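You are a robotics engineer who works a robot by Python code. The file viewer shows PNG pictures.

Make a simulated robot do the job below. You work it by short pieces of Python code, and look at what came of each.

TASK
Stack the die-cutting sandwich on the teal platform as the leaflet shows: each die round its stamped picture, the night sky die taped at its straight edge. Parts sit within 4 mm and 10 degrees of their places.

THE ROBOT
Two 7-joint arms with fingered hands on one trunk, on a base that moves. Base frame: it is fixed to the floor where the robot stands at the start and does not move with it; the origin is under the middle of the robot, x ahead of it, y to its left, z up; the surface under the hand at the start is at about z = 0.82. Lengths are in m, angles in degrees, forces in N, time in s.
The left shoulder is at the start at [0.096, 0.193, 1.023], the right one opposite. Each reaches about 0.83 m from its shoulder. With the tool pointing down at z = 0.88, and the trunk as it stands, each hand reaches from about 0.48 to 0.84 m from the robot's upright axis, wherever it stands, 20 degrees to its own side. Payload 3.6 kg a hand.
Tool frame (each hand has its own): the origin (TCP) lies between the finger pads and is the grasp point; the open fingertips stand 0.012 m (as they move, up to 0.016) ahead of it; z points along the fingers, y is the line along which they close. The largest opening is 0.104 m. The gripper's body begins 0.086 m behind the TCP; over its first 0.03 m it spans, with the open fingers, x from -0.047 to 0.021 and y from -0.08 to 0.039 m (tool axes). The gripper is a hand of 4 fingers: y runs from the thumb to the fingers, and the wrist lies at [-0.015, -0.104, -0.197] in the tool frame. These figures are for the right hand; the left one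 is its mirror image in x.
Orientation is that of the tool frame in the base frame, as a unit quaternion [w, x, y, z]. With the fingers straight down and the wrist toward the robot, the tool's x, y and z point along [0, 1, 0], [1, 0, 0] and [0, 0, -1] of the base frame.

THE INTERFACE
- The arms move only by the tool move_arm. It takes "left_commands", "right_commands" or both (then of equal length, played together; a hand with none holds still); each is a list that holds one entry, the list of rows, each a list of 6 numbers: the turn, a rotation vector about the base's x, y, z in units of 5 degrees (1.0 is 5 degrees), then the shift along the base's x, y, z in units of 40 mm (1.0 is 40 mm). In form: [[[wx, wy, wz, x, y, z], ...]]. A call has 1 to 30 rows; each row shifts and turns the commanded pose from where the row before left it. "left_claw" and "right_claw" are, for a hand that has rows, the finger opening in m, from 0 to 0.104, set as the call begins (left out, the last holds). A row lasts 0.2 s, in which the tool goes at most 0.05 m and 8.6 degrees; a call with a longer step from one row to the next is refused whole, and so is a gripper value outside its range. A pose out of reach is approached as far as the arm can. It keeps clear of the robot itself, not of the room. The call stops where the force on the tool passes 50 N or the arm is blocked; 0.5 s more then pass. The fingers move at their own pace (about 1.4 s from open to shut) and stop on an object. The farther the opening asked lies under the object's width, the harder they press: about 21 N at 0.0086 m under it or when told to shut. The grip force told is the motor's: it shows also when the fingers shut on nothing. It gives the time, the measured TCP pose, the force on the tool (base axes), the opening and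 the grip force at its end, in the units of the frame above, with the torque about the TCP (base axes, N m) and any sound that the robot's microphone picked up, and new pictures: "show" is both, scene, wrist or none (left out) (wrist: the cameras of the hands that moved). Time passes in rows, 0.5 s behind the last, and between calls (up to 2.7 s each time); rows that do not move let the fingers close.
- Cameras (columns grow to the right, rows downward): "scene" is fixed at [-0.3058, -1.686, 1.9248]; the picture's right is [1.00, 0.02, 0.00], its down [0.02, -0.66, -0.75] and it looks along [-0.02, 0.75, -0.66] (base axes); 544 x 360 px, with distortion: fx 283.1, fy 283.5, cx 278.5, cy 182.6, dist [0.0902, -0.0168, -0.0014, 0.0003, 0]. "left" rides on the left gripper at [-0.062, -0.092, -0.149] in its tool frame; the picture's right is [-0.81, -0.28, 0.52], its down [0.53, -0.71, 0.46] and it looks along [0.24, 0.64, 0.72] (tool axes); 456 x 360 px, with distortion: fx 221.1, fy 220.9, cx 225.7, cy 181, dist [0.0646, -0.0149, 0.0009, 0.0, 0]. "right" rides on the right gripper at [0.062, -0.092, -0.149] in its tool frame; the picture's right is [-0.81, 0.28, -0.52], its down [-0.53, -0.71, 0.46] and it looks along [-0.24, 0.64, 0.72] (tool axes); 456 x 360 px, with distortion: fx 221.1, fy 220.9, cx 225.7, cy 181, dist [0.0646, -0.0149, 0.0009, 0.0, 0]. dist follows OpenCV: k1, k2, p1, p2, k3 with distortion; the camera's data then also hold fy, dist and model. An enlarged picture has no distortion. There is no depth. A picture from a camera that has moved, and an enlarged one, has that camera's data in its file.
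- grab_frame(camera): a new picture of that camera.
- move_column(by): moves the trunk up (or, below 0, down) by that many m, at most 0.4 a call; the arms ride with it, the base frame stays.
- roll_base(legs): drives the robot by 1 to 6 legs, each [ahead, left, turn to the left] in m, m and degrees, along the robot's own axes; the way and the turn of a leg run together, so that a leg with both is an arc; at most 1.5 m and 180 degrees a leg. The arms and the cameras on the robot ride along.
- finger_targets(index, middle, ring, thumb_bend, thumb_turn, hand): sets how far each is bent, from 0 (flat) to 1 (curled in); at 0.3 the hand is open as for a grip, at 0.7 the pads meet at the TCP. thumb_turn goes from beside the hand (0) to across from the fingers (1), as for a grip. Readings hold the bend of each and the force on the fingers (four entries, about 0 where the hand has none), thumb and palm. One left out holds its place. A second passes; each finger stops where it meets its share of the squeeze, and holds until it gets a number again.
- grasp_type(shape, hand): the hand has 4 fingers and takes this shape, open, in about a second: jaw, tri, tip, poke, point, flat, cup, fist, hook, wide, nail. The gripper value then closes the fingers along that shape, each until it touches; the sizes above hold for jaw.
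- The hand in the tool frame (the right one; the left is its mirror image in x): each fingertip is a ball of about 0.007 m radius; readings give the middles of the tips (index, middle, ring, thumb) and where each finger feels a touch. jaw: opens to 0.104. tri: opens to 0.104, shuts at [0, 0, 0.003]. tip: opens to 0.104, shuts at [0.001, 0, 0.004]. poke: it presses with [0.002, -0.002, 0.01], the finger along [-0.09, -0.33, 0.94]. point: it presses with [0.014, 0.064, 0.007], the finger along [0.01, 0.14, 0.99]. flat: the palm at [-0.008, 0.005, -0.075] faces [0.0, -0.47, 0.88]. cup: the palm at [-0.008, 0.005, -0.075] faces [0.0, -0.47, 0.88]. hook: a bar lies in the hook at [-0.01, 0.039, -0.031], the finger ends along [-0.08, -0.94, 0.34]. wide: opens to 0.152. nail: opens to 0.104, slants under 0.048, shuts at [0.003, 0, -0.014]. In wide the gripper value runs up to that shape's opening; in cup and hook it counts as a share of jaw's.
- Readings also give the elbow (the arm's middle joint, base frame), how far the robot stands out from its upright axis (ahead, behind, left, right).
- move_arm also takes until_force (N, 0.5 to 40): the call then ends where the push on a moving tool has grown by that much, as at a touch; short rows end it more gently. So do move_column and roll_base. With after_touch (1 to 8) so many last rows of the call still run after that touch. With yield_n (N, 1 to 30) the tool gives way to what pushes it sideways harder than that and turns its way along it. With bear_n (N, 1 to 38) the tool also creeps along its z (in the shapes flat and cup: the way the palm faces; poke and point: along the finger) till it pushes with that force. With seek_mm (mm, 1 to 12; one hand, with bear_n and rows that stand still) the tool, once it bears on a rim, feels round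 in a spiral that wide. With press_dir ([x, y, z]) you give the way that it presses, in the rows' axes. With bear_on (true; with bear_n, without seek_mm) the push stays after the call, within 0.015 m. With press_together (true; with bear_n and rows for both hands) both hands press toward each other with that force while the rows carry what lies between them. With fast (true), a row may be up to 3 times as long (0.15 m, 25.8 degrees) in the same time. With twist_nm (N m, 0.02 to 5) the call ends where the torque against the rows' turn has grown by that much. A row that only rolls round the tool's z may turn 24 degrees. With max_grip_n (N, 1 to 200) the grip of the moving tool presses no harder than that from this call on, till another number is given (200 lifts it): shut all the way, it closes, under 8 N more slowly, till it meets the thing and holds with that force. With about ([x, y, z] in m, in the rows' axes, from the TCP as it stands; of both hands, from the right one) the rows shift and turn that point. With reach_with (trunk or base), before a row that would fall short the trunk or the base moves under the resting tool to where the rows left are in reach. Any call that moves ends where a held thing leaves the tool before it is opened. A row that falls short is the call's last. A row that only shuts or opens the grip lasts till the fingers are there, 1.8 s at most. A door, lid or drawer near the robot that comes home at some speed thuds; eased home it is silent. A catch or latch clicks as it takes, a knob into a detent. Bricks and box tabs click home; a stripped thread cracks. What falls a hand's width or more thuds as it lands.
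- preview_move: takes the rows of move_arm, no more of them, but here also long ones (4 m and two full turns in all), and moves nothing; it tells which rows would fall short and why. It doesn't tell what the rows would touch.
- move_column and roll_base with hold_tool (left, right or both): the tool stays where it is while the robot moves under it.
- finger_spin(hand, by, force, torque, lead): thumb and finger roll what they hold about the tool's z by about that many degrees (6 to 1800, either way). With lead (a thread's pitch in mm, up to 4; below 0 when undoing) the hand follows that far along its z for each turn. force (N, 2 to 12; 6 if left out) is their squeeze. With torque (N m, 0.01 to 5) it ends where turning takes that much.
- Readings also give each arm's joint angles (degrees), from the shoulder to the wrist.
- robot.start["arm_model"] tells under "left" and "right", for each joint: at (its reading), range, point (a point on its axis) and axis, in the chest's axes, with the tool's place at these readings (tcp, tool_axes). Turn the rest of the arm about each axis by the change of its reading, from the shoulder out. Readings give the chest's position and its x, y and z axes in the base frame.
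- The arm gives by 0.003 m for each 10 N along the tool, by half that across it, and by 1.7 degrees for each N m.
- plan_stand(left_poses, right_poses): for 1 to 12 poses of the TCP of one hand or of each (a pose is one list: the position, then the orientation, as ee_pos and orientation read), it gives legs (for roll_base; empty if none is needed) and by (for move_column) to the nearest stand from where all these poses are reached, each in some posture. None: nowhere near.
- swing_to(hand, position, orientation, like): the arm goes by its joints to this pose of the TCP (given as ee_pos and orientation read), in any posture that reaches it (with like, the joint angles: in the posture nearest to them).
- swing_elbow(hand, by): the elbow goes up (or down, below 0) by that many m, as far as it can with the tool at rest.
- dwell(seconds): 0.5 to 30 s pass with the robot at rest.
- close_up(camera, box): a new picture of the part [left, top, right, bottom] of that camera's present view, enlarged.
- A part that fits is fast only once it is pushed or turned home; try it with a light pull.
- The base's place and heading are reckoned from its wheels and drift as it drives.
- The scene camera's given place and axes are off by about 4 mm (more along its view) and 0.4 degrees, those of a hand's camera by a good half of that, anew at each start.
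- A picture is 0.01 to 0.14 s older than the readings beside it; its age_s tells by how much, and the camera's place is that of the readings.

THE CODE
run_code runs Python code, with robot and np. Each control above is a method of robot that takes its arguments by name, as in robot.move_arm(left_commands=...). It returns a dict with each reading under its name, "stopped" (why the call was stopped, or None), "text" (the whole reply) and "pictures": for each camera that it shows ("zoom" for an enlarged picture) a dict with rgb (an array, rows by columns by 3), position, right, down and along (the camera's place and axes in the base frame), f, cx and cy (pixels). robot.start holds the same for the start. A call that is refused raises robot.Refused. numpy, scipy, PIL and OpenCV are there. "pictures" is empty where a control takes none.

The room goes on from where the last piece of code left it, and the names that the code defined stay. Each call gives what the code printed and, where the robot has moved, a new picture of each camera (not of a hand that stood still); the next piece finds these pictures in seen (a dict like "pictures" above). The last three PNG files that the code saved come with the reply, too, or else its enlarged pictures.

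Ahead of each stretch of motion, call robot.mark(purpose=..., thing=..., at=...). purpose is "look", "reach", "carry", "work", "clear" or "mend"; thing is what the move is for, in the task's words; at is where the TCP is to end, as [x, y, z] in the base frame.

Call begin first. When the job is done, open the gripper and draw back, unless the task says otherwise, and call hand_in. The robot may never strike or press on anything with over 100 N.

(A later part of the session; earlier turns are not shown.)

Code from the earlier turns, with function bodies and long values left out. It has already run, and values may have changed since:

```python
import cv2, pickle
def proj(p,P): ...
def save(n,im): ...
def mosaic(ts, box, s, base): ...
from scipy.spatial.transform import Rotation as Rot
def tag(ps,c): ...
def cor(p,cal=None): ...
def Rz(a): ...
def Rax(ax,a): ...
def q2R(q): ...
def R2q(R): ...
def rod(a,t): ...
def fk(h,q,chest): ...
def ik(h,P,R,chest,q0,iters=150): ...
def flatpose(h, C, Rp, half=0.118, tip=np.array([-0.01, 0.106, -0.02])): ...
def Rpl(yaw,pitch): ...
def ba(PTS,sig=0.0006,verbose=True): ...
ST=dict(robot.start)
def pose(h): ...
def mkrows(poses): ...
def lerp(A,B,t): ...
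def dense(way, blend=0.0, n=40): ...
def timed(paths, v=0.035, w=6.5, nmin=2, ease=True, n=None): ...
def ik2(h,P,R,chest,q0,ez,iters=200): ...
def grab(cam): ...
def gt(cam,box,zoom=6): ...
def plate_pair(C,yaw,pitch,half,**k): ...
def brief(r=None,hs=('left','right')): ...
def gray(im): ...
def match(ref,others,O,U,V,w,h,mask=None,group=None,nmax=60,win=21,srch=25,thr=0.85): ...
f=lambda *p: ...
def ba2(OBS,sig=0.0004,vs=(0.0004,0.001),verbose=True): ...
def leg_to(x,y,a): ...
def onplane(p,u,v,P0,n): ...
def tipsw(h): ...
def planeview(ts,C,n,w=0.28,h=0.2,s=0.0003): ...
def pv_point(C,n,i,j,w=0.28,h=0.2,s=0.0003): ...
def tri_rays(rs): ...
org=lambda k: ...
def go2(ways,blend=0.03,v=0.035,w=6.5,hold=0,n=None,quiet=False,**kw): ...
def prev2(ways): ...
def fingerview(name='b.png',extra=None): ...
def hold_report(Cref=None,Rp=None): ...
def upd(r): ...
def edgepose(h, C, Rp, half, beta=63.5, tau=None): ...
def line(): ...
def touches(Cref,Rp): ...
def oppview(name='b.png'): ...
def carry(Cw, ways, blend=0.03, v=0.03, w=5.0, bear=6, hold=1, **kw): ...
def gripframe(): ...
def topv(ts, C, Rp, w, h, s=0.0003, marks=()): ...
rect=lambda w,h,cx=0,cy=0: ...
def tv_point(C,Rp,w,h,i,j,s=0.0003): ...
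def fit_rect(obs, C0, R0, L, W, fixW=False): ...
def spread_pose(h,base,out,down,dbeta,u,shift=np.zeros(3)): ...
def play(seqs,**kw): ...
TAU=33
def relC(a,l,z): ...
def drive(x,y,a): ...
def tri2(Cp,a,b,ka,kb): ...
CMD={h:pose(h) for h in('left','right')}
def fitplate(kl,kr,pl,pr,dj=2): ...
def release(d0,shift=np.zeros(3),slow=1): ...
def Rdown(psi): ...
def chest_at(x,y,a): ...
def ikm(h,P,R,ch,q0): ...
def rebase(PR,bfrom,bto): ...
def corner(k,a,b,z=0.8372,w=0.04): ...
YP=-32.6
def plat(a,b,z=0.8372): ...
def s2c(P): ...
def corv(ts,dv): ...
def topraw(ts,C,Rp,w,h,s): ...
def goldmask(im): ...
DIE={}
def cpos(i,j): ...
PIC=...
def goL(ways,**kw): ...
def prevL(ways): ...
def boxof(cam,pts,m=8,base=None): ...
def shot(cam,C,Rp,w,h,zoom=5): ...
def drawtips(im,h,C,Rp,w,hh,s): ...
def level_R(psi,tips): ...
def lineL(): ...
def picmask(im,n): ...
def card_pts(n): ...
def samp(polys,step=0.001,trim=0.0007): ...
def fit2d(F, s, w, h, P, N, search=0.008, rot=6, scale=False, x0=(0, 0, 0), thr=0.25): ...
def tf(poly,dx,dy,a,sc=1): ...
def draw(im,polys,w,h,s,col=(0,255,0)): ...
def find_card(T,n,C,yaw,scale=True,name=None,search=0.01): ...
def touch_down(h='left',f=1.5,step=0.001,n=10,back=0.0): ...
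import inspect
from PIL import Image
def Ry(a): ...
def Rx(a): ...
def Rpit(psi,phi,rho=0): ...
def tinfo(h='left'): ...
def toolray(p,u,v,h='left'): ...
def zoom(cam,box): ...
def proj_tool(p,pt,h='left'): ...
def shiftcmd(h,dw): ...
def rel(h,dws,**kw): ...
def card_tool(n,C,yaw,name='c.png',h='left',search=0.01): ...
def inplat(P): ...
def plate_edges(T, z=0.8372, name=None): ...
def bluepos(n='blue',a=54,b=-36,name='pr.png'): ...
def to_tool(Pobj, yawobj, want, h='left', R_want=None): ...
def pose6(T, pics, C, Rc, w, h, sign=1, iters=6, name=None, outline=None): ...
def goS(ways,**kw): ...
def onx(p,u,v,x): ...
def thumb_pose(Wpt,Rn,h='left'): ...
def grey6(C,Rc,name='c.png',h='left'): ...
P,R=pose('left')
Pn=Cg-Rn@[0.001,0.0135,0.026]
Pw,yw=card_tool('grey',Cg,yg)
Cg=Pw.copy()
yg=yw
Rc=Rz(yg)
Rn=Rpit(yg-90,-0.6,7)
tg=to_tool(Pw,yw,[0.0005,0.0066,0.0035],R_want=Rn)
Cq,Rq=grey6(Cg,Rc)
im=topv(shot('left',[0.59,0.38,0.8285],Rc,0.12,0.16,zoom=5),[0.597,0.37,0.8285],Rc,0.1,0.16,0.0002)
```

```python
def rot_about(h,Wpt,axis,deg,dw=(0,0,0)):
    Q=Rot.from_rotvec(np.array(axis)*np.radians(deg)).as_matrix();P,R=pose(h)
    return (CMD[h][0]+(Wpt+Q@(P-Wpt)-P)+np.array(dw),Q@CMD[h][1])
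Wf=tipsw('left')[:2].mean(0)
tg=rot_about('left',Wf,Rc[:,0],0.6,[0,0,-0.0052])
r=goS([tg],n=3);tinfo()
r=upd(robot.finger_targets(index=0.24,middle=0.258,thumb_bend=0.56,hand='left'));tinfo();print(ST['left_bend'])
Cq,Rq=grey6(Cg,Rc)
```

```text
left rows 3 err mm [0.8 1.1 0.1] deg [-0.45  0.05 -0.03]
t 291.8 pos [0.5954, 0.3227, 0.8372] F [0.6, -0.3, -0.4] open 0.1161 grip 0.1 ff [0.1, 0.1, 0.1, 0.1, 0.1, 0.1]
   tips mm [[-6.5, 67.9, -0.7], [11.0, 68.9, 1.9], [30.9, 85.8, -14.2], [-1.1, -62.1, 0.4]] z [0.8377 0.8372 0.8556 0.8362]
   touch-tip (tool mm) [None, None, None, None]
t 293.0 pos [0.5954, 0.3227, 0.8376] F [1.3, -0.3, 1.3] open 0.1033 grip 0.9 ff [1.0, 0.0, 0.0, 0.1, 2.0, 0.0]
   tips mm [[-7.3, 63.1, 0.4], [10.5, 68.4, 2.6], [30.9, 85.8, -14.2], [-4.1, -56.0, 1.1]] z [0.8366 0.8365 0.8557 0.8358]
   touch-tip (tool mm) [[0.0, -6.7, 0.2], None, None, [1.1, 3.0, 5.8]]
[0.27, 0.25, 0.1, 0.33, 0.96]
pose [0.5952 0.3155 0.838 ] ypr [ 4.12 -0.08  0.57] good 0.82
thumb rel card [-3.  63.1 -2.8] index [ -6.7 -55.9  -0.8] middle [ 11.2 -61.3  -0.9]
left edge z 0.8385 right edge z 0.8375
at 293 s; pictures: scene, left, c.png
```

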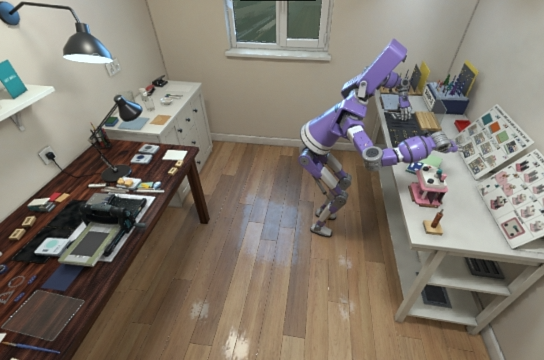

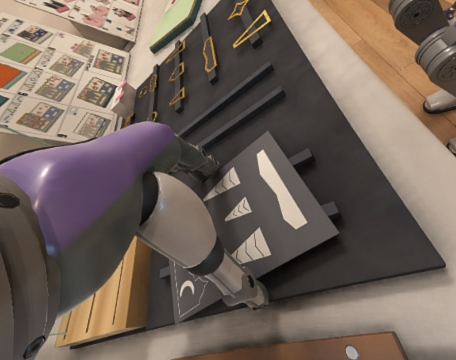

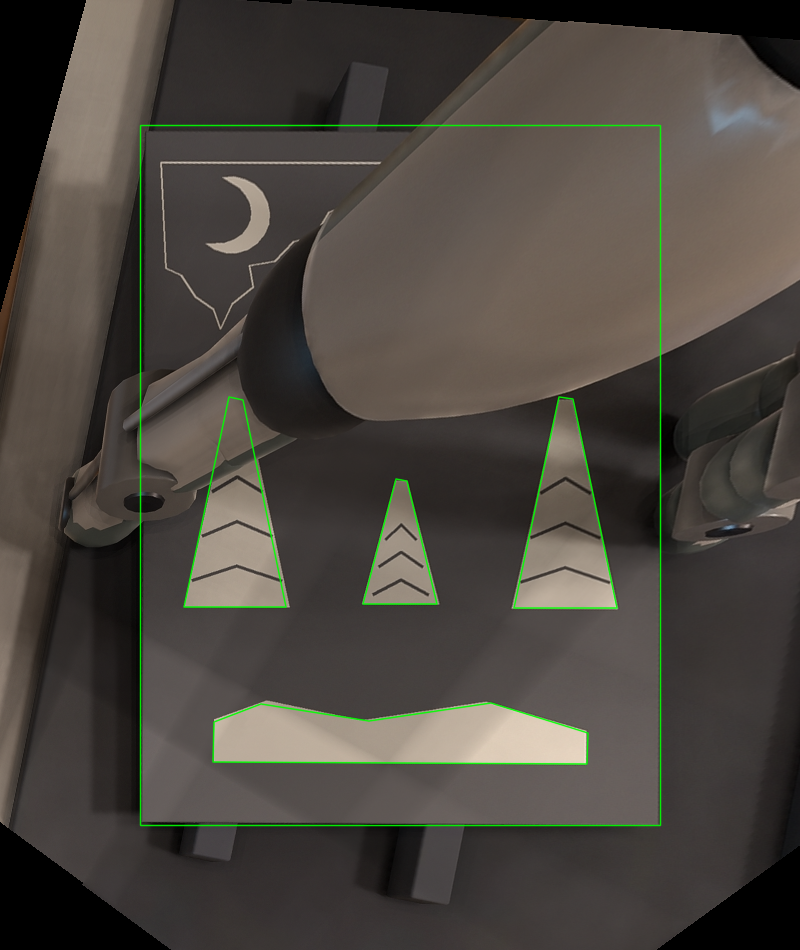

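```python
d=Rc@[0.002,0.012,0]
robot.mark(purpose='reach',thing='grey card',at=list(map(float,pose('left')[0]+d)))
rel('left',[d*0.2+[0,0,0.0006],d*0.4,d*0.4-[0,0,0.0012]]);tinfo()
r=upd(robot.finger_targets(middle=0.31,hand='left'));tinfo();print(ST['left_bend'])
Cq,Rq=grey6(Cq+d,Rq)
im=topv(shot('left',[0.59,0.38,0.8285],Rc,0.12,0.16,zoom=5),[0.597,0.37,0.8285],Rc,0.1,0.16,0.0002);drawtips(im,'left',np.array([0.597,0.37,0.8285]),Rc,0.1,0.16,0.0002);save('t.png',im)
```

```text
t 294.1 pos [0.5962, 0.3322, 0.838] F [-0.2, -0.2, 1.1] open 0.1024 grip 2.0 ff [1.8, 0.0, 0.0, 0.1, 1.1, 0.1]
   tips mm [[-6.8, 61.2, 1.4], [10.5, 68.4, 2.6], [30.9, 85.8, -14.2], [-3.2, -55.4, 1.7]] z [0.8366 0.8374 0.8567 0.8353]
   touch-tip (tool mm) [[-0.2, -5.5, -0.8], None, None, [-0.3, 8.0, -2.8]]
t 295.0 pos [0.596, 0.3326, 0.8381] F [0.0, -0.8, 1.8] open 0.103 grip 1.4 ff [0.8, 1.3, 0.0, 0.0, 0.8, 0.1]
   tips mm [[-5.3, 64.1, 1.0], [11.3, 65.1, 4.0], [30.9, 85.8, -14.2], [-1.0, -54.1, 1.9]] z [0.8373 0.8362 0.8569 0.8354]
   touch-tip (tool mm) [[-0.6, -7.2, -0.4], [-4.2, 4.5, 6.8], None, [-0.7, 7.1, -1.5]]
[0.26, 0.27, 0.1, 0.33, 0.98]
pose [0.5991 0.3258 0.838 ] ypr [ 2.97 -0.16  0.77] good 0.83
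thumb rel card [-4.4 61.  -3.4] index [ -6.9 -57.2  -0. ] middle [  9.9 -58.   -1.1]
left edge z 0.8387 right edge z 0.8373
at 295 s; pictures: scene, left, c.png, t.png
```

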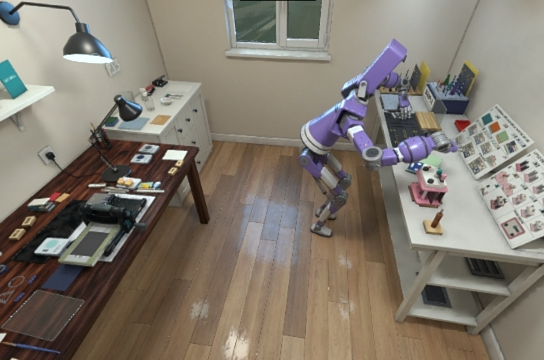

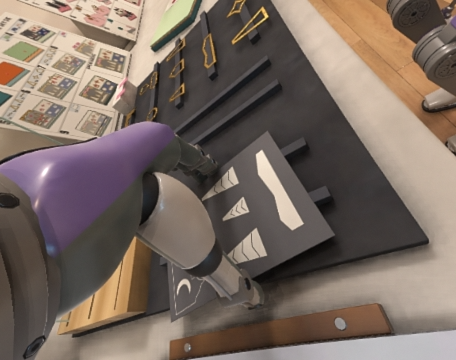

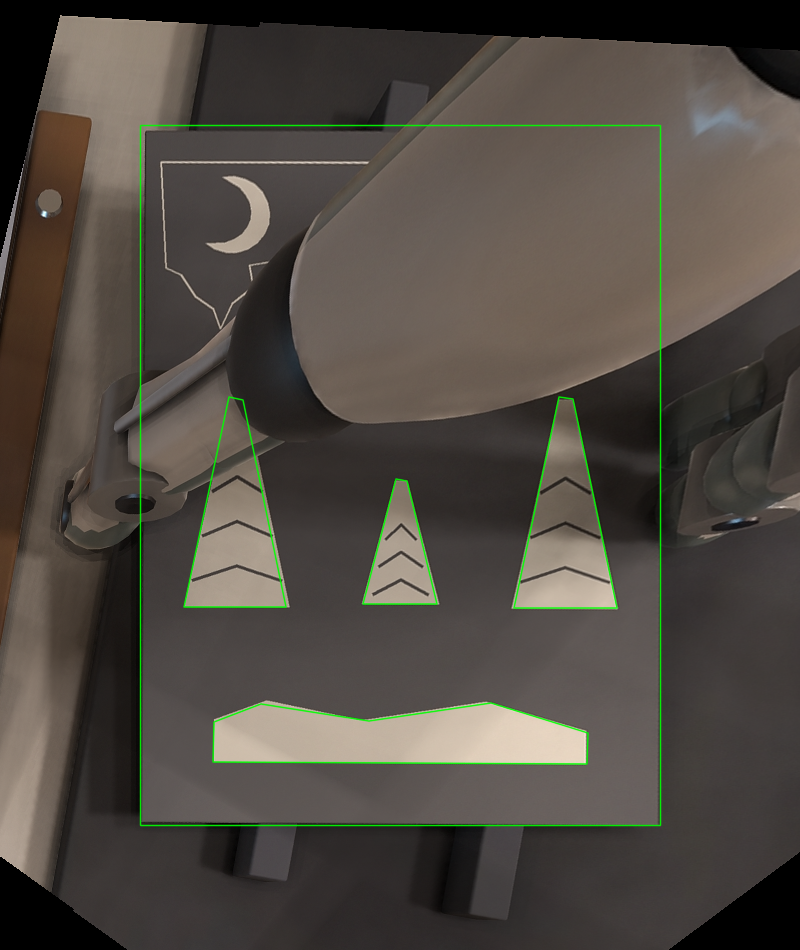

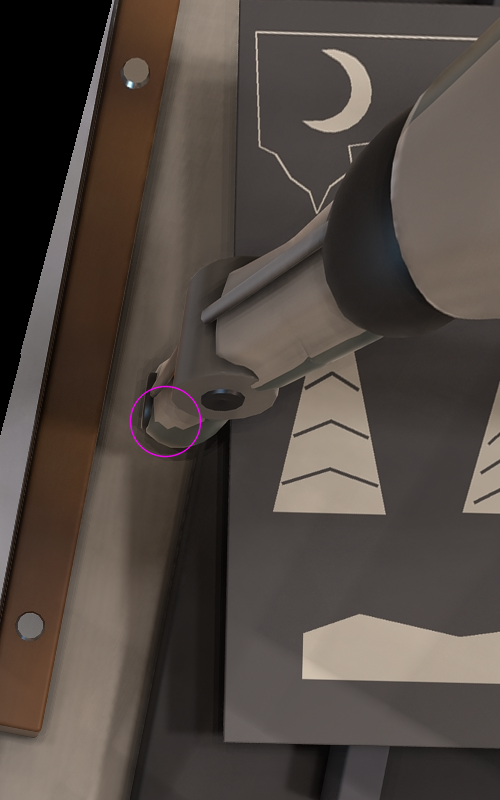

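```python
Wf=tipsw('left')[:2].mean(0)
tg=rot_about('left',Wf,Rc[:,0],-2.4,Rc@[0,0.0015,0])
seq=[lerp(CMD['left'],tg,t) for t in np.linspace(0,1,11)]
r=play({'left':seq},max_grip_n=10);CMD['left']=tg;tinfo();print(ST['left_bend'])
Cq,Rq=grey6(Cq,Rq)
```

```text
STOPPED stopped in row 3 (left hand): the held thing left the tool; the commanded pose is now the measured one
t 296.0 pos [0.5958, 0.3326, 0.8381] F [-0.1, 0.5, 1.2] open 0.1049 grip 0.8 ff [0.0, 1.6, 0.0, 0.0, 1.0, 0.0]
   tips mm [[-7.0, 66.9, -0.4], [11.3, 65.1, 4.0], [30.9, 85.8, -14.2], [1.1, -53.2, 3.4]] z [0.8386 0.8364 0.857  0.8341]
   touch-tip (tool mm) [None, [-1.1, -1.5, 3.1], None, [-0.4, 7.0, -2.2]]
[0.25, 0.27, 0.1, 0.33, 0.99]
pose [0.5996 0.3245 0.8382] ypr [ 3.11 -0.55  0.27] good 0.83
thumb rel card [-2.5 61.4 -4.4] index [ -9.6 -58.7   0.8] middle [  9.1 -56.7  -1.7]
left edge z 0.8385 right edge z 0.8380
at 296 s; pictures: scene, c.png
```

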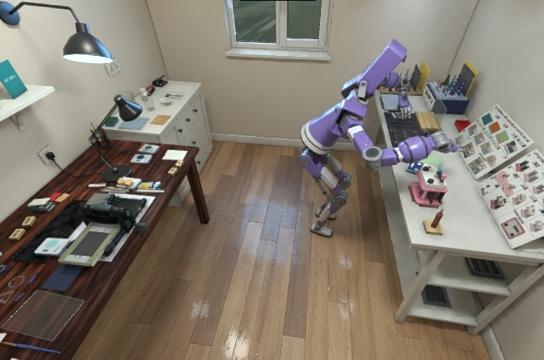

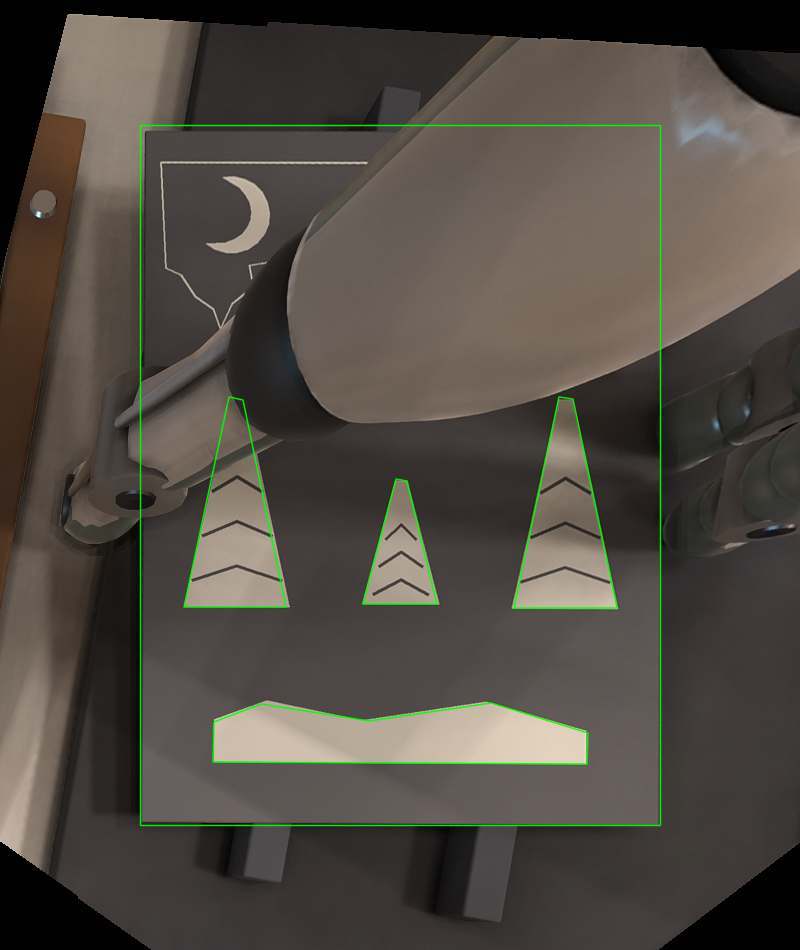

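```python
CMD['left']=pose('left')
r=upd(robot.finger_targets(index=0.38,middle=0.39,thumb_bend=0.62,hand='left'));tinfo();print(ST['left_bend'])
Cq,Rq=grey6(Cq,Rq,name=None)
Wf=tipsw('left')[:2].mean(0)
tg=rot_about('left',Wf,Rc[:,0],-2.0,Rc@[0,0.001,0])
seq=[lerp(CMD['left'],tg,t) for t in np.linspace(0,1,7)]
r=play({'left':seq});CMD['left']=pose('left') if r['stopped'] else tg;tinfo();print(ST['left_bend'])
Cq,Rq=grey6(Cq,Rq)
```

```text
t 297.3 pos [0.5961, 0.3324, 0.8394] F [-0.4, -0.3, 2.7] open 0.1042 grip 1.9 ff [0.5, 2.7, 0.0, 0.1, 0.3, 0.0]
   tips mm [[-6.1, 58.3, 3.3], [11.8, 60.0, 5.0], [30.9, 85.8, -14.2], [0.3, -60.9, 1.1]] z [0.8362 0.8367 0.8583 0.8375]
   touch-tip (tool mm) [[-0.2, -7.7, -1.3], [-4.3, 3.9, 6.7], None, None]
[0.3, 0.29, 0.1, 0.19, 0.98]
pose [0.5988 0.3287 0.8385] ypr [ 3.55 -0.22  2.79] good 0.49
thumb rel card [-2.3 64.6 -4.2] index [ -8.  -54.6   0.4] middle [ 10.  -56.2   0.8]
left edge z 0.8411 right edge z 0.8360
t 299.0 pos [0.5958, 0.3321, 0.8375] F [-1.3, -1.1, 2.1] open 0.1087 grip 1.6 ff [0.0, 2.0, 0.0, 0.0, 0.5, 0.0]
   tips mm [[-6.3, 61.2, 2.1], [11.7, 59.7, 5.3], [30.9, 85.8, -14.2], [1.4, -61.3, 0.3]] z [0.8376 0.8364 0.8592 0.8344]
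   touch-tip (tool mm) [None, [-3.3, 2.9, 7.6], None, [0.8, -8.8, 1.7]]
[0.28, 0.29, 0.1, 0.17, 0.98]
pose [0.5996 0.3305 0.8372] ypr [ 3.17 -0.18  0.12] good 0.83
thumb rel card [-2.8 63.  -2.9] index [ -9.1 -59.5   0.5] middle [  9.2 -57.9  -0.7]
left edge z 0.8373 right edge z 0.8371
at 299 s; pictures: scene, left, c.png
```

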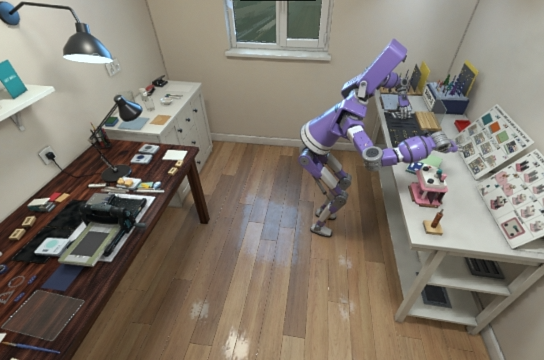

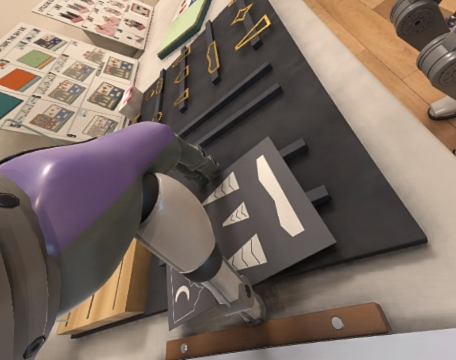

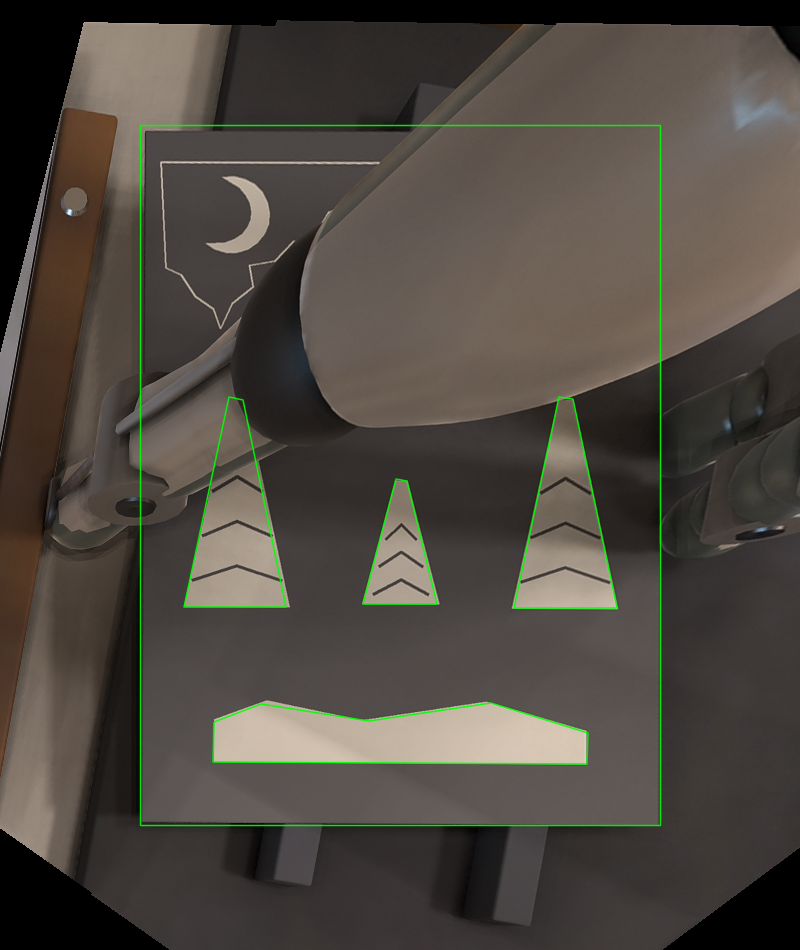

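```python
robot.mark(purpose='mend',thing='grey card',at=[0.597,0.355,0.866])
r=upd(robot.finger_targets(index=0.23,middle=0.24,hand='left'));tinfo()
CMD['left']=pose('left');P,R=CMD['left']
r=goL([(P+[0,0,0.03],R)],n=4);tinfo()
if r['stopped']: CMD['left']=pose('left')
Cq,Rq=grey6(Cq,Rz(3.2))
print(TAU,pose('right'),ST['right_joint angles'])
```

```text
t 300.3 pos [0.5957, 0.3337, 0.8345] F [-0.1, 0.4, 0.2] open 0.1124 grip 0.1 ff [0.0, 0.1, 0.0, 0.0, 0.2, 0.0]
   tips mm [[-6.8, 66.6, -1.2], [12.0, 69.1, 4.1], [30.9, 85.8, -14.2], [1.1, -61.2, 1.2]] z [0.838  0.835  0.8561 0.8306]
   touch-tip (tool mm) [None, None, None, None]
left rows 4 err mm [-1.2  0.3 -1.5] deg [ 0.01 -0.   -0.11]
t 301.6 pos [0.5945, 0.334, 0.863] F [0.2, -0.5, -0.2] open 0.1151 grip 0.0 ff [0.0, 0.1, 0.0, 0.1, 0.1, 0.0]
   tips mm [[-7.2, 68.5, -0.9], [10.8, 69.7, 2.1], [30.9, 85.8, -14.2], [1.0, -61.8, 0.9]] z [0.8662 0.8653 0.8845 0.8594]
   touch-tip (tool mm) [None, None, None, None]
pose [0.599  0.3305 0.8388] ypr [ 3.08 -0.13  0.21] good 0.83
thumb rel card [-3.7 65.5 20.3] index [-10.8 -64.7  27.6] middle [  7.4 -65.8  26.7]
left edge z 0.8390 right edge z 0.8387
33 (array([ 0.5154, -0.4487,  1.0249]), array([[-0.3258,  0.9437,  0.0578],
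       [ 0.8841,  0.2825,  0.3721],
       [ 0.3348,  0.1724, -0.9264]])) [104.8, 65.4, -55.6, 94.1, 108.6, -65.1, -4.8]
at 302 s; pictures: scene, left, c.png
```

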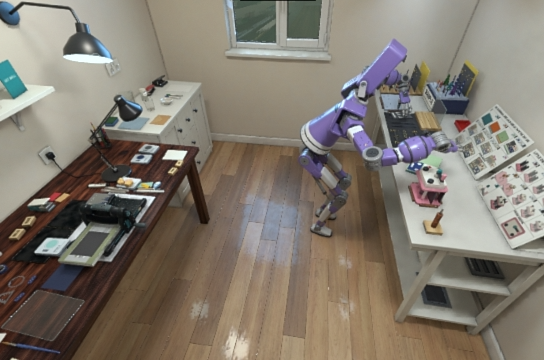

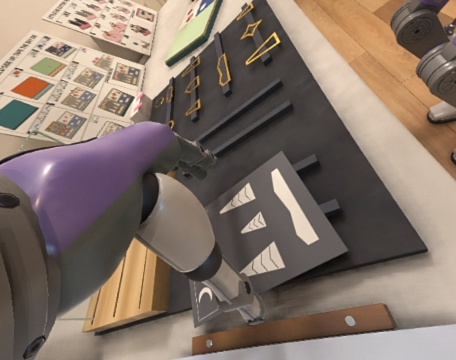

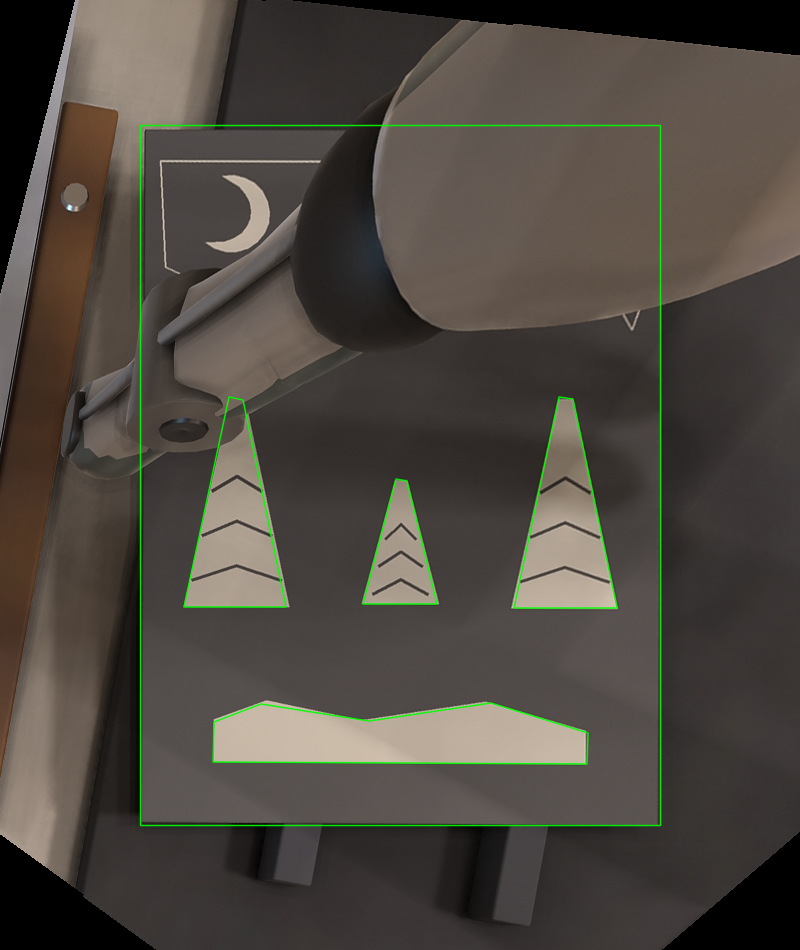

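```python
ps=zoom('scene',[395,150,475,215]);Image.fromarray(ps['rgb']).resize((1088,720),Image.LANCZOS).save('z.png')
pr=grab('right');Image.fromarray(pr['rgb']).resize((912,720),Image.LANCZOS).save('r.png')
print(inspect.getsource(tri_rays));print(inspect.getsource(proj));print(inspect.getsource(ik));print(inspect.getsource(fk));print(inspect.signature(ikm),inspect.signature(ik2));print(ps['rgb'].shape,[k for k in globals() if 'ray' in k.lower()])
```

```text
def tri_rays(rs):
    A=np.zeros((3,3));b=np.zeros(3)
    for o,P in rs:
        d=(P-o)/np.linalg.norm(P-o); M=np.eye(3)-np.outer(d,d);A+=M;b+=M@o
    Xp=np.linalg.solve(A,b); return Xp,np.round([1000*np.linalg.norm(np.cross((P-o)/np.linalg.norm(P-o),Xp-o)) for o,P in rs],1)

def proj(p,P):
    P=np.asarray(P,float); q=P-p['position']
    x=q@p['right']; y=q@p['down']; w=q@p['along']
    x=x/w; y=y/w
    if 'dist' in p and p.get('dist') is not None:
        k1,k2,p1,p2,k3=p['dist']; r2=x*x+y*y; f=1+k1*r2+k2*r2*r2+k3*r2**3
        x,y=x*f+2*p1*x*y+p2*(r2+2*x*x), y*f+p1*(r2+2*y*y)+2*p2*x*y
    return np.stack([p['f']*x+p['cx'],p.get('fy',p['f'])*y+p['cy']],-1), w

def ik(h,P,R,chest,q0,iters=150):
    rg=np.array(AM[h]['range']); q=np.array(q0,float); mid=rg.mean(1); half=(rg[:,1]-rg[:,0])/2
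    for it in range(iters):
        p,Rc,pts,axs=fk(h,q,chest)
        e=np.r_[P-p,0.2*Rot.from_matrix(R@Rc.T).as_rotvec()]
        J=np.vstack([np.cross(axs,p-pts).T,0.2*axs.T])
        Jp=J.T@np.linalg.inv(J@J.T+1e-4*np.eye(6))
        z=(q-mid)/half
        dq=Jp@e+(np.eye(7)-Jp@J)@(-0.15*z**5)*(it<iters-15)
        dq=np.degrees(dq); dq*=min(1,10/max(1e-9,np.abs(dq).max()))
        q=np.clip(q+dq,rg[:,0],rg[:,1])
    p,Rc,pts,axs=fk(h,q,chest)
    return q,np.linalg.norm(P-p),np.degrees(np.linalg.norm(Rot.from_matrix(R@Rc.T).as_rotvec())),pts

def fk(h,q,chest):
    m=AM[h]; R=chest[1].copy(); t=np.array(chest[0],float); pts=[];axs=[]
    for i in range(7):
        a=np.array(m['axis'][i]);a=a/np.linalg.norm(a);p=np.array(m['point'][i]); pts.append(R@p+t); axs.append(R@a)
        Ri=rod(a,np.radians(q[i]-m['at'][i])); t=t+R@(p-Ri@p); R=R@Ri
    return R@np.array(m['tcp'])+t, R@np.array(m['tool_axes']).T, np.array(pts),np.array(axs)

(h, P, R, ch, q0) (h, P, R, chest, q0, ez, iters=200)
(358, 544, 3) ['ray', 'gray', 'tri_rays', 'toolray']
at 302 s; pictures: z.png, r.png
```

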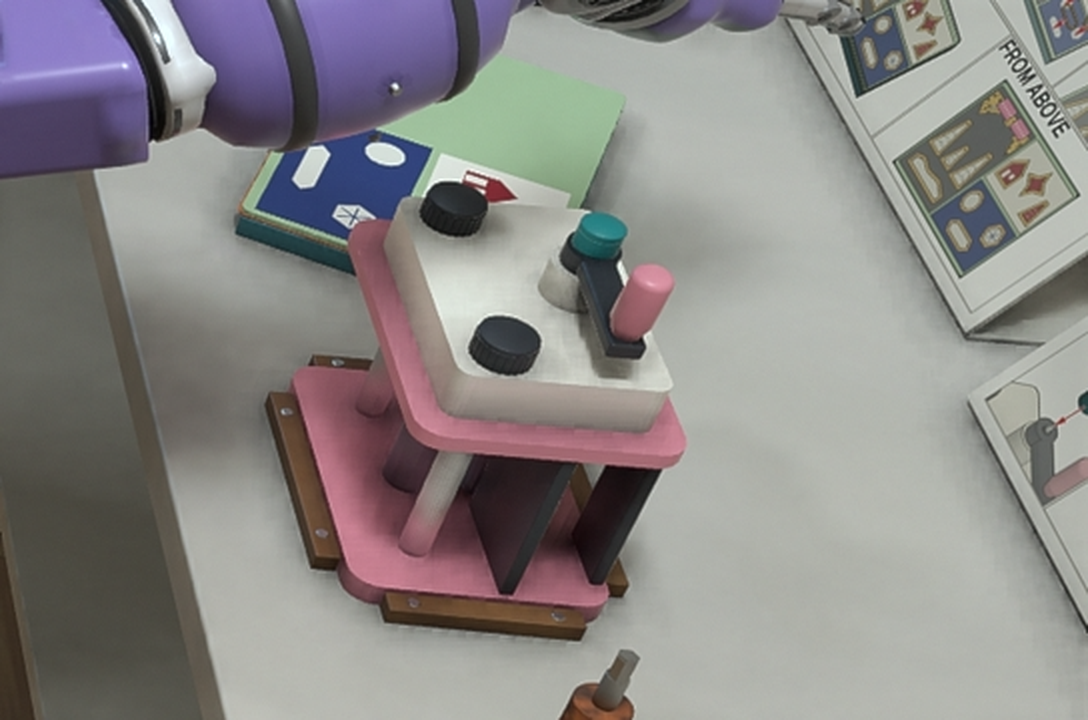

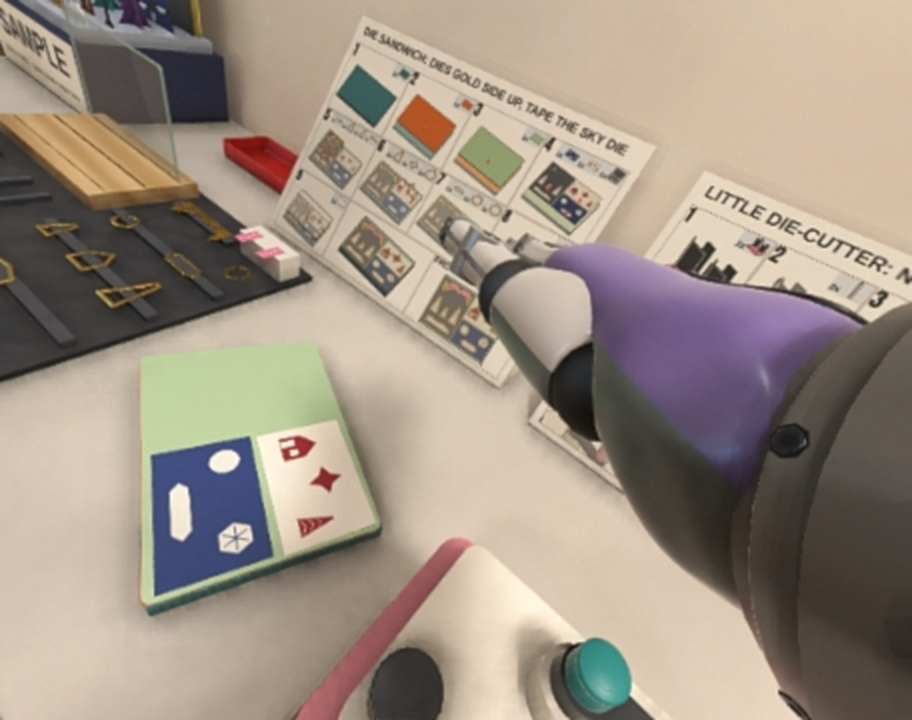

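```python
def rayp(p,u,v):
    x=(u-p['cx'])/p['f'];y=(v-p['cy'])/p.get('fy',p['f'])
    if p.get('dist') is not None:
        x,y=cv2.undistortPoints(np.array([[[x,y]]],float),np.eye(3),np.array(p['dist'],float))[0,0]
    return np.array(p['position']),np.array(p['position'])+np.array(p['along'])+x*np.array(p['right'])+y*np.array(p['down'])
prc=cor(pr)
for nm,a,b in(('black',(455,200),(405,683)),('teal',(602,226),(598,672)),('white corner',(597,210),(472,545))):
    print(nm,tri_rays([rayp(ps,a[0]/2,a[1]*358/720),rayp(prc,b[0]/2,b[1]/2)]))
FD=np.array([0,0.895,0.446]);ND=np.array([0,-0.446,0.895]);MID=np.array([-0.0121,0.1055,-0.0195])
def rflat(tip,yaw,slant,tau=0,twist=0):
    # right flat hand, middle fingertip at tip, pointing left and down, palm up-left; tau swings the wrist toward the robot
    s=np.radians(slant);F=np.array([0,np.sin(s),-np.cos(s)]);N=np.array([0,np.cos(s),np.sin(s)])
    Q=Rot.from_rotvec(-N*np.radians(tau)).as_matrix();F=Q@F
    A=np.stack([F,N,np.cross(F,N)],1);B=np.stack([FD,ND,np.cross(FD,ND)],1)
    R=Rz(yaw+twist)@A@B.T;return np.array(tip)-R@MID,R
def lthumb(tip,yaw,pitch=-7,TH=np.array([0.001,-0.020,-0.014])):
    R=Rpit(yaw-90,pitch,0);return np.array(tip)-R@TH,R
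def pair(C,yaw,half,dz=0.007,slant=38,tau=0):
    u=Rz(yaw)[:,1];C=np.array(C)+[0,0,dz]
    return {'left':lthumb(C+u*half,yaw),'right':rflat(C-u*half,yaw,slant,tau)}
ch=(np.array(ST['chest position']),np.array(ST['chest axes']).T)
Cg=np.array([0.599,0.3305,0.837]);yg=3.1
for tau in(0,12):
  for nm,C,yw_ in(('pick',Cg,yg),('place',plat(-56,0,0.84),YP)):
    pp=pair(C,yw_,0.053,tau=tau)
    for h in pp:
        P,R=pp[h];q,e,ea,pts=ik(h,P,R,ch,ST[h+'_joint angles'])
        print(tau,nm,h,np.round(q),'err %.4f %.1f'%(e,ea),'elbow',np.round(pts[3],3),'wrist',np.round(pts[5],3),'cam',np.round(P+R@[0.062*(1 if h=='right' else -1),-0.092,-0.149],3))
```

```text
black (array([ 0.4489, -0.4809,  0.9743]), array([8.4, 8.4]))
teal (array([ 0.483 , -0.5347,  1.0049]), array([5.3, 5.3]))
white corner (array([ 0.5147, -0.4789,  0.9697]), array([4.9, 4.9]))
0 pick left [  59.   74.  -20.   44.  116.  -99. -106.] err 0.0000 0.0 elbow [0.347 0.362 1.047] wrist [0.604 0.49  1.016] cam [0.528 0.468 0.969]
0 pick right [102. -23. -71.  21. 117. -55. 105.] err 0.2038 15.5 elbow [ 0.372 -0.207  1.039] wrist [ 0.639 -0.107  0.987] cam [0.685 0.116 1.012]
0 place left [ 97.  20. -60.  59. 102. -82. -75.] err 0.0000 0.0 elbow [0.485 0.096 1.01 ] wrist [ 0.692 -0.106  1.019] cam [ 0.617 -0.08   0.972]
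0 place right [ 78.  51. -49. 100. 110. -49. 129.] err 0.0000 0.0 elbow [ 0.17  -0.535  0.987] wrist [ 0.447 -0.458  1.017] cam [ 0.539 -0.457  1.015]
12 pick left [  59.   74.  -20.   44.  116.  -99. -106.] err 0.0000 0.0 elbow [0.347 0.362 1.047] wrist [0.604 0.49  1.016] cam [0.528 0.468 0.969]
12 pick right [100. -23. -81.  40. 110. -35. 116.] err 0.1166 8.8 elbow [ 0.367 -0.204  1.022] wrist [ 0.587 -0.02   0.987] cam [0.635 0.106 1.02 ]
12 place left [ 97.  20. -60.  59. 102. -82. -75.] err 0.0000 0.0 elbow [0.485 0.096 1.01 ] wrist [ 0.692 -0.106  1.019] cam [ 0.617 -0.08   0.972]
12 place right [ 93.  61. -76. 114. 101. -23. 139.] err 0.0000 0.0 elbow [ 0.15  -0.562  1.044] wrist [ 0.402 -0.425  1.012] cam [ 0.493 -0.435  1.023]
at 302 s; pictures: none, as the robot has not moved
```

```python
for k,v in DIE.items():
    p=np.array(v['poly']);print(k,np.round(v['C'],4),'size',np.round((p.max(0)-p.min(0))*1000,1),'min',np.round(p.min(0)*1000,1),len(p))
print(ST['trunk travel left (down, up)'],ST['stands out'])
print(PIC.keys(),{k:type(v) for k,v in PIC.items()}['tall1'],PIC['tall1'] if not isinstance(PIC['tall1'],dict) else {a:np.round(b,4) if not isinstance(b,str) else b for a,b in PIC['tall1'].items()})
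```

```text
tall1 [0.4896 0.1001 0.8366] size [30.7 51.4] min [-15.6 -22.2] 4
star [0.4864 0.0241 0.8366] size [42.7 42.7] min [-21.4 -21.4] 8
small2 [ 0.4728 -0.0482  0.8366] size [25.4 33.4] min [-12.6 -14.3] 5
cloud [0.5521 0.0563 0.8366] size [85.5 20.4] min [-42.4  -8.9] 7
small1 [0.6244 0.0833 0.8366] size [25.3 33.3] min [-12.7 -13.9] 4
house [0.6162 0.0138 0.8366] size [31.4 38.8] min [-15.6 -15.8] 5
tall2 [ 0.6087 -0.0559  0.8366] size [30.8 51.6] min [-15.6 -22.1] 4
circle [0.6882 0.0695 0.8366] size [29.7 29.7] min [-14.8 -14.9] 12
banner [ 0.6789 -0.0395  0.8366] size [58.  19.7] min [-29.   -9.8] 7
hex [ 0.7214 -0.0735  0.8296] size [28.2 32.4] min [-14.1 -16.2] 6
sky [0.7624 0.0345 0.8366] size [97.9 33.9] min [-48.  -23.6] 30
[-0.353, 0.183] [0.664, 0.273, 0.705, 0.537]
dict_keys(['tall1', 'tall2', 'small1', 'cloud', 'sky', 'house', 'star', 'small2', 'circle', 'hex', 'banner']) <class 'tuple'> ('grey', -33, -9.0)
at 302 s; pictures: none, as the robot has not moved
```

```python
import time
chn=chest_at(*ST['robot x, y, heading']);print(np.round(chn[0]-ch[0],4),np.round(Rot.from_matrix(chn[1]@ch[1].T).as_rotvec(degrees=True),2))
def picpos(n,z=0.83):
    c,a,b=PIC[n];o={'grey':(-56,0),'white':(54,36),'blue':(54,-36)}[c];return plat(o[0]+a,o[1]+b,z)
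QL=[100,100,-85,130,48,-46,50];QL2=[80,70,-55,70,115,-85,-90];QR=[95,30,-75,80,105,-30,125]
POS=[]
for n in('tall1','small2','cloud','sky','tall2'): POS.append((n,'left',np.r_[DIE[n]['C'][:2],0.828],Rpit(-7.2,0),QL))
POS+=[('star','left',np.r_[DIE['star']['C'][:2],0.828],Rpit(-52,0),QL),('hex','left',np.r_[DIE['hex']['C'][:2],0.82],Rpit(22.8,0),QL),('tape','left',np.array([0.74,-0.1,0.85]),Rpit(-97,0),QL2)]
for n,ps_ in(('small2',YP),('banner',YP),('sky',YP),('hex',YP-60),('star',YP-45)): POS.append(('p_'+n,'left',picpos(n),Rpit(ps_,0),QL if ps_>-60 else QL2))
for nm,C,yw_ in(('gpick',Cg,yg),('gplace',plat(-56,0,0.84),YP)):
    pp=pair(C,yw_,0.053,tau=18)
    POS+=[(nm+'L','left',*pp['left'],QL2),(nm+'R','right',*pp['right'],QR)]
def evalstand(b,POS=POS,verbose=False,dz=0):
    c=chest_at(*b);c=(c[0]+[0,0,dz],c[1]);out={}
    for nm,h,P,R,q0 in POS:
        q,e,m,pts=ikm(h,P,R,c,q0);out[nm]=(m.min() if e<0.002 else -e*300,int(m.argmin())+1)
        if verbose: print(nm,np.round(q),'margin %.0f j%d'%out[nm],'elbow',np.round(pts[3],2))
    return out
t0=time.time();res=[]
for x in(0.02,0.06,0.10):
  for y in(-0.06,0.0,0.06):
    for a in(-17,-8,0):
        o=evalstand((x,y,a));w=sorted(o.items(),key=lambda kv:kv[1][0])[:3];res.append((w[0][1][0],(x,y,a),[(k,round(v[0]),v[1]) for k,v in w]))
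for r_ in sorted(res,key=lambda r:-r[0])[:12]: print(r_[1],r_[2])
print(time.time()-t0)
```

```text
[ 0.0021  0.0035 -0.003 ] [0.04 0.12 0.31]
(0.06, -0.06, -8) [('tape', -5, 4), ('tall1', 0, 4), ('gpickR', 3, 2)]
(0.1, -0.06, 0) [('tall1', -9, 4), ('gplaceR', -2, 7), ('tape', -1, 4)]
(0.02, 0.0, -17) [('tape', -12, 4), ('gpickR', -7, 2), ('gplaceL', -3, 4)]
(0.06, -0.06, 0) [('tape', -13, 4), ('gplaceR', -9, 7), ('p_small2', -4, 2)]
(0.06, 0.0, -17) [('tall1', -15, 4), ('gpickR', 4, 2), ('star', 4, 4)]
(0.02, -0.06, -8) [('tape', -17, 4), ('gplaceL', -5, 4), ('gpickL', -4, 6)]
(0.06, 0.0, -8) [('p_small2', -17, 2), ('tape', -9, 4), ('p_star', -2, 2)]
(0.1, 0.0, -8) [('tall1', -19, 4), ('p_small2', -11, 2), ('star', 3, 4)]
(0.1, 0.06, -17) [('tall1', -23, 4), ('p_small2', -20, 2), ('star', 1, 4)]
(0.1, -0.06, -8) [('tall1', -25, 4), ('small2', -3, 4), ('star', 1, 4)]
(0.06, 0.06, -17) [('p_small2', -29, 2), ('p_star', -19, 2), ('tape', -6, 4)]
(0.06, -0.06, -17) [('gpickR', -30, 2), ('tall1', -17, 4), ('small2', -4, 4)]
19.78866457939148
at 302 s; pictures: none, as the robot has not moved
```

```python
POS2=[p_ for p_ in POS if p_[0] not in('tape','tall2','p_banner','cloud')]
res=[]
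for dz in(0,0.05):
 for x in(0.045,0.07):
  for y in(-0.07,-0.04,-0.01):
    for a in(-12,-8,-4):
        o=evalstand((x,y,a),POS2,dz=dz);w=sorted(o.items(),key=lambda kv:kv[1][0])[:4];res.append((w[0][1][0],(x,y,a,dz),[(k,round(v[0]),v[1]) for k,v in w]))
for r_ in sorted(res,key=lambda r:-r[0])[:10]: print(r_[1],r_[2])
```

```text
(0.07, -0.07, -4, 0.05) [('gpickR', 5, 2), ('tall1', 5, 4), ('p_small2', 6, 2), ('small2', 10, 4)]
(0.07, -0.04, -8, 0.05) [('tall1', 3, 4), ('p_small2', 5, 2), ('gpickR', 6, 2), ('small2', 10, 4)]
(0.045, -0.04, -8, 0) [('tall1', 3, 4), ('p_small2', 5, 2), ('gpickR', 6, 2), ('p_star', 9, 2)]
(0.07, -0.01, -12, 0.05) [('tall1', 1, 4), ('p_small2', 4, 2), ('gpickR', 7, 2), ('p_star', 10, 2)]
(0.07, -0.07, -8, 0.05) [('gpickR', 1, 2), ('tall1', 3, 4), ('small2', 7, 4), ('star', 11, 4)]
(0.07, -0.04, -12, 0.05) [('tall1', 1, 4), ('gpickR', 2, 2), ('small2', 8, 4), ('star', 9, 4)]
(0.045, -0.01, -12, 0) [('tall1', 1, 4), ('p_small2', 4, 2), ('gpickR', 6, 2), ('p_star', 9, 2)]
(0.045, -0.07, -8, 0) [('gpickR', 1, 2), ('tall1', 3, 4), ('small2', 6, 4), ('gpickL', 8, 6)]
(0.07, -0.04, -4, 0) [('p_small2', 1, 2), ('tall1', 1, 4), ('p_star', 5, 2), ('small2', 9, 4)]
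(0.07, -0.07, -4, 0) [('tall1', 0, 4), ('gpickR', 5, 2), ('small2', 5, 4), ('p_small2', 7, 2)]
at 302 s; pictures: none, as the robot has not moved
```

```python
def pq(PR):
    q=Rot.from_matrix(PR[1]).as_quat();return [float(v) for v in np.r_[PR[0],q[3],q[:3]]]
for tau in(18,25):
    a=pair(Cg,yg,0.056,tau=tau);b=pair(plat(-56,0,0.84),YP,0.053,tau=tau)
    r=robot.plan_stand(left_poses=[pq(a['left']),pq(b['left'])],right_poses=[pq(a['right']),pq(b['right'])]);print(r['text'])
    P,R=a['right'];print('right tips rel card',np.round(((P+np.array(ST['right_fingertips'])@R.T)-Cg)@Rz(yg)*1000,1).tolist())
    P,R=b['right'];print('place: wrist',np.round(P+R@[-0.015,-0.104,-0.197],3),'cam',np.round(P+R@[0.062,-0.092,-0.149],3))
```

```text
legs: [[0.075, 0.075, 0.0]]
by: -0.1
right tips rel card [[19.5, -66.3, 20.8], [0.0, -56.0, 7.0], [-22.4, -57.1, 7.9], [33.4, -100.9, 59.4]]
place: wrist [ 0.383 -0.406  1.006] cam [ 0.471 -0.422  1.024]
legs: [[0.075, 0.075, 0.0]]
by: 0.0
right tips rel card [[17.3, -67.7, 22.5], [0.0, -56.0, 7.0], [-22.5, -55.5, 5.8], [24.8, -103.1, 62.2]]
place: wrist [ 0.361 -0.383  0.996] cam [ 0.446 -0.405  1.022]
at 302 s; pictures: scene
```

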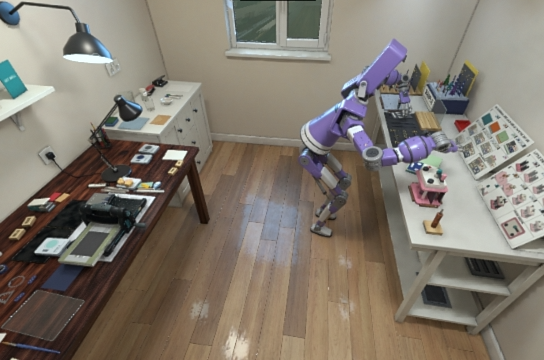

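```python
b0=ST['robot x, y, heading']
a=pair(Cg,yg,0.056,tau=20);b=pair(plat(-56,0,0.84),YP,0.053,tau=20)
dies=[(p_[2],p_[3]) for p_ in POS if p_[0] in('tall1','small2','sky','star','hex','p_small2','p_sky','p_hex','p_star')]
for cand in[(0.058,-0.045,-7),(0.075,-0.045,-7),(0.075,-0.02,-8),(0.09,-0.05,-4),(0.1,-0.02,-10)]:
    f=lambda PR: pq(rebase(PR,cand,b0))
    r=robot.plan_stand(left_poses=[f(a['left']),f(b['left'])],right_poses=[f(a['right']),f(b['right'])])
    r2=robot.plan_stand(left_poses=[f(d_) for d_ in dies])
    print(cand,r['text'].replace('\n',' '),'| dies',r2['text'].replace('\n',' '))
```

```text
(0.058, -0.045, -7) legs: [[0.15, 0.075, 0.0]] by: 0.0 | dies legs: [[0.0, 0.0, -15.0]] by: -0.3
(0.075, -0.045, -7) legs: [[0.15, 0.075, 0.0]] by: 0.0 | dies legs: [[0.075, -0.075, 0.0]] by: 0.1
(0.075, -0.02, -8) legs: [[0.15, 0.075, 0.0]] by: 0.0 | dies legs: [[0.075, -0.075, 0.0]] by: 0.1
(0.09, -0.05, -4) legs: [[0.15, 0.075, 0.0]] by: 0.0 | dies legs: [[0.075, -0.075, 0.0]] by: 0.1
(0.1, -0.02, -10) legs: [[0.075, 0.0, 0.0]] by: 0.0 | dies legs: [[0.075, -0.075, 0.0]] by: 0.1
at 302 s; pictures: scene
```

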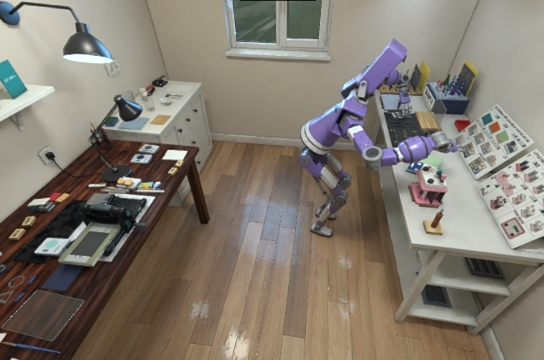

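```python
def okpose(h,PR,cand):
    r=robot.plan_stand(**{h+'_poses':[pq(rebase(PR,cand,b0))]});return (not r['legs']) and abs(r['by'])<1e-6 if r.get('legs') is not None else False
G4=[('pickL','left',a['left']),('pickR','right',a['right']),('placeL','left',b['left']),('placeR','right',b['right'])]
D9=[(p_[0],'left',(p_[2],p_[3])) for p_ in POS if p_[0] in('tall1','small2','cloud','sky','star','hex','p_small2','p_sky','p_hex','p_star')]
t0=time.time()
for cand in[tuple(b0),(0.058,-0.045,-7),(0.10,-0.045,-7),(0.10,0.0,-12),(0.14,-0.02,-12)]:
    print(cand,'not ok:',[n for n,h,PR in G4+D9 if not okpose(h,PR,cand)],round(time.time()-t0))
```

```text
(0.0607, -0.0574, -17.2) not ok: ['pickL', 'pickR', 'placeL', 'tall1', 'small2', 'p_small2', 'p_star'] 4
(0.058, -0.045, -7) not ok: ['pickL', 'pickR', 'placeL', 'sky', 'hex', 'p_small2', 'p_sky', 'p_hex', 'p_star'] 8
(0.1, -0.045, -7) not ok: ['pickL', 'pickR', 'placeL', 'tall1', 'hex', 'p_small2', 'p_sky', 'p_hex', 'p_star'] 12
(0.1, 0.0, -12) not ok: ['pickL', 'placeL', 'tall1', 'hex', 'p_small2', 'p_sky', 'p_hex', 'p_star'] 16
(0.14, -0.02, -12) not ok: ['pickL', 'placeL', 'tall1', 'small2', 'cloud', 'star', 'p_small2', 'p_star'] 19
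at 302 s; pictures: scene
```

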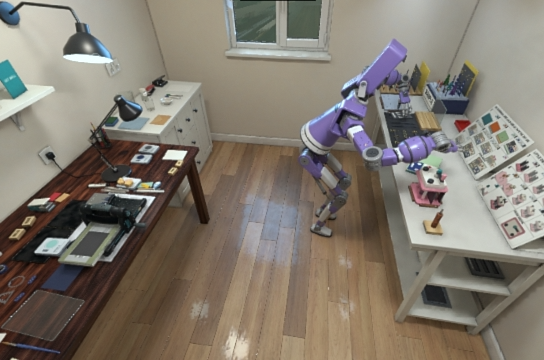

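```python
up=lambda PR,dz=0.04:(PR[0]+[0,0,dz],PR[1])
prevL([a['left'],up(a['left']),up(b['left']),b['left']])
for n,h,PR in D9:
    print(n,end=': ');prevL([up(CMD['left']),up(PR),PR])
```

```text
every row is in reach
tall1: left hand would fall short: row 2, 3 (row 2: joint 2, 4 at its end (1 is at the shoulder); short by 0.044 m and 13.0 degrees; the last pose is in reach with the trunk moved by 0.05 m; with reach_with the robot looks for a place from which the rows are in reach)
small2: left hand would fall short: row 2, 3 (row 2: joint 4 at its end (1 is at the shoulder); short by 0.131 m and 26.0 degrees; the last pose is in reach with the trunk moved by 0.05 m; with reach_with the robot looks for a place from which the rows are in reach)
cloud: every row is in reach
sky: every row is in reach
star: every row is in reach
hex: every row is in reach
p_small2: every row is in reach
p_sky: every row is in reach
p_hex: every row is in reach
p_star: every row is in reach
at 302 s; pictures: scene
```

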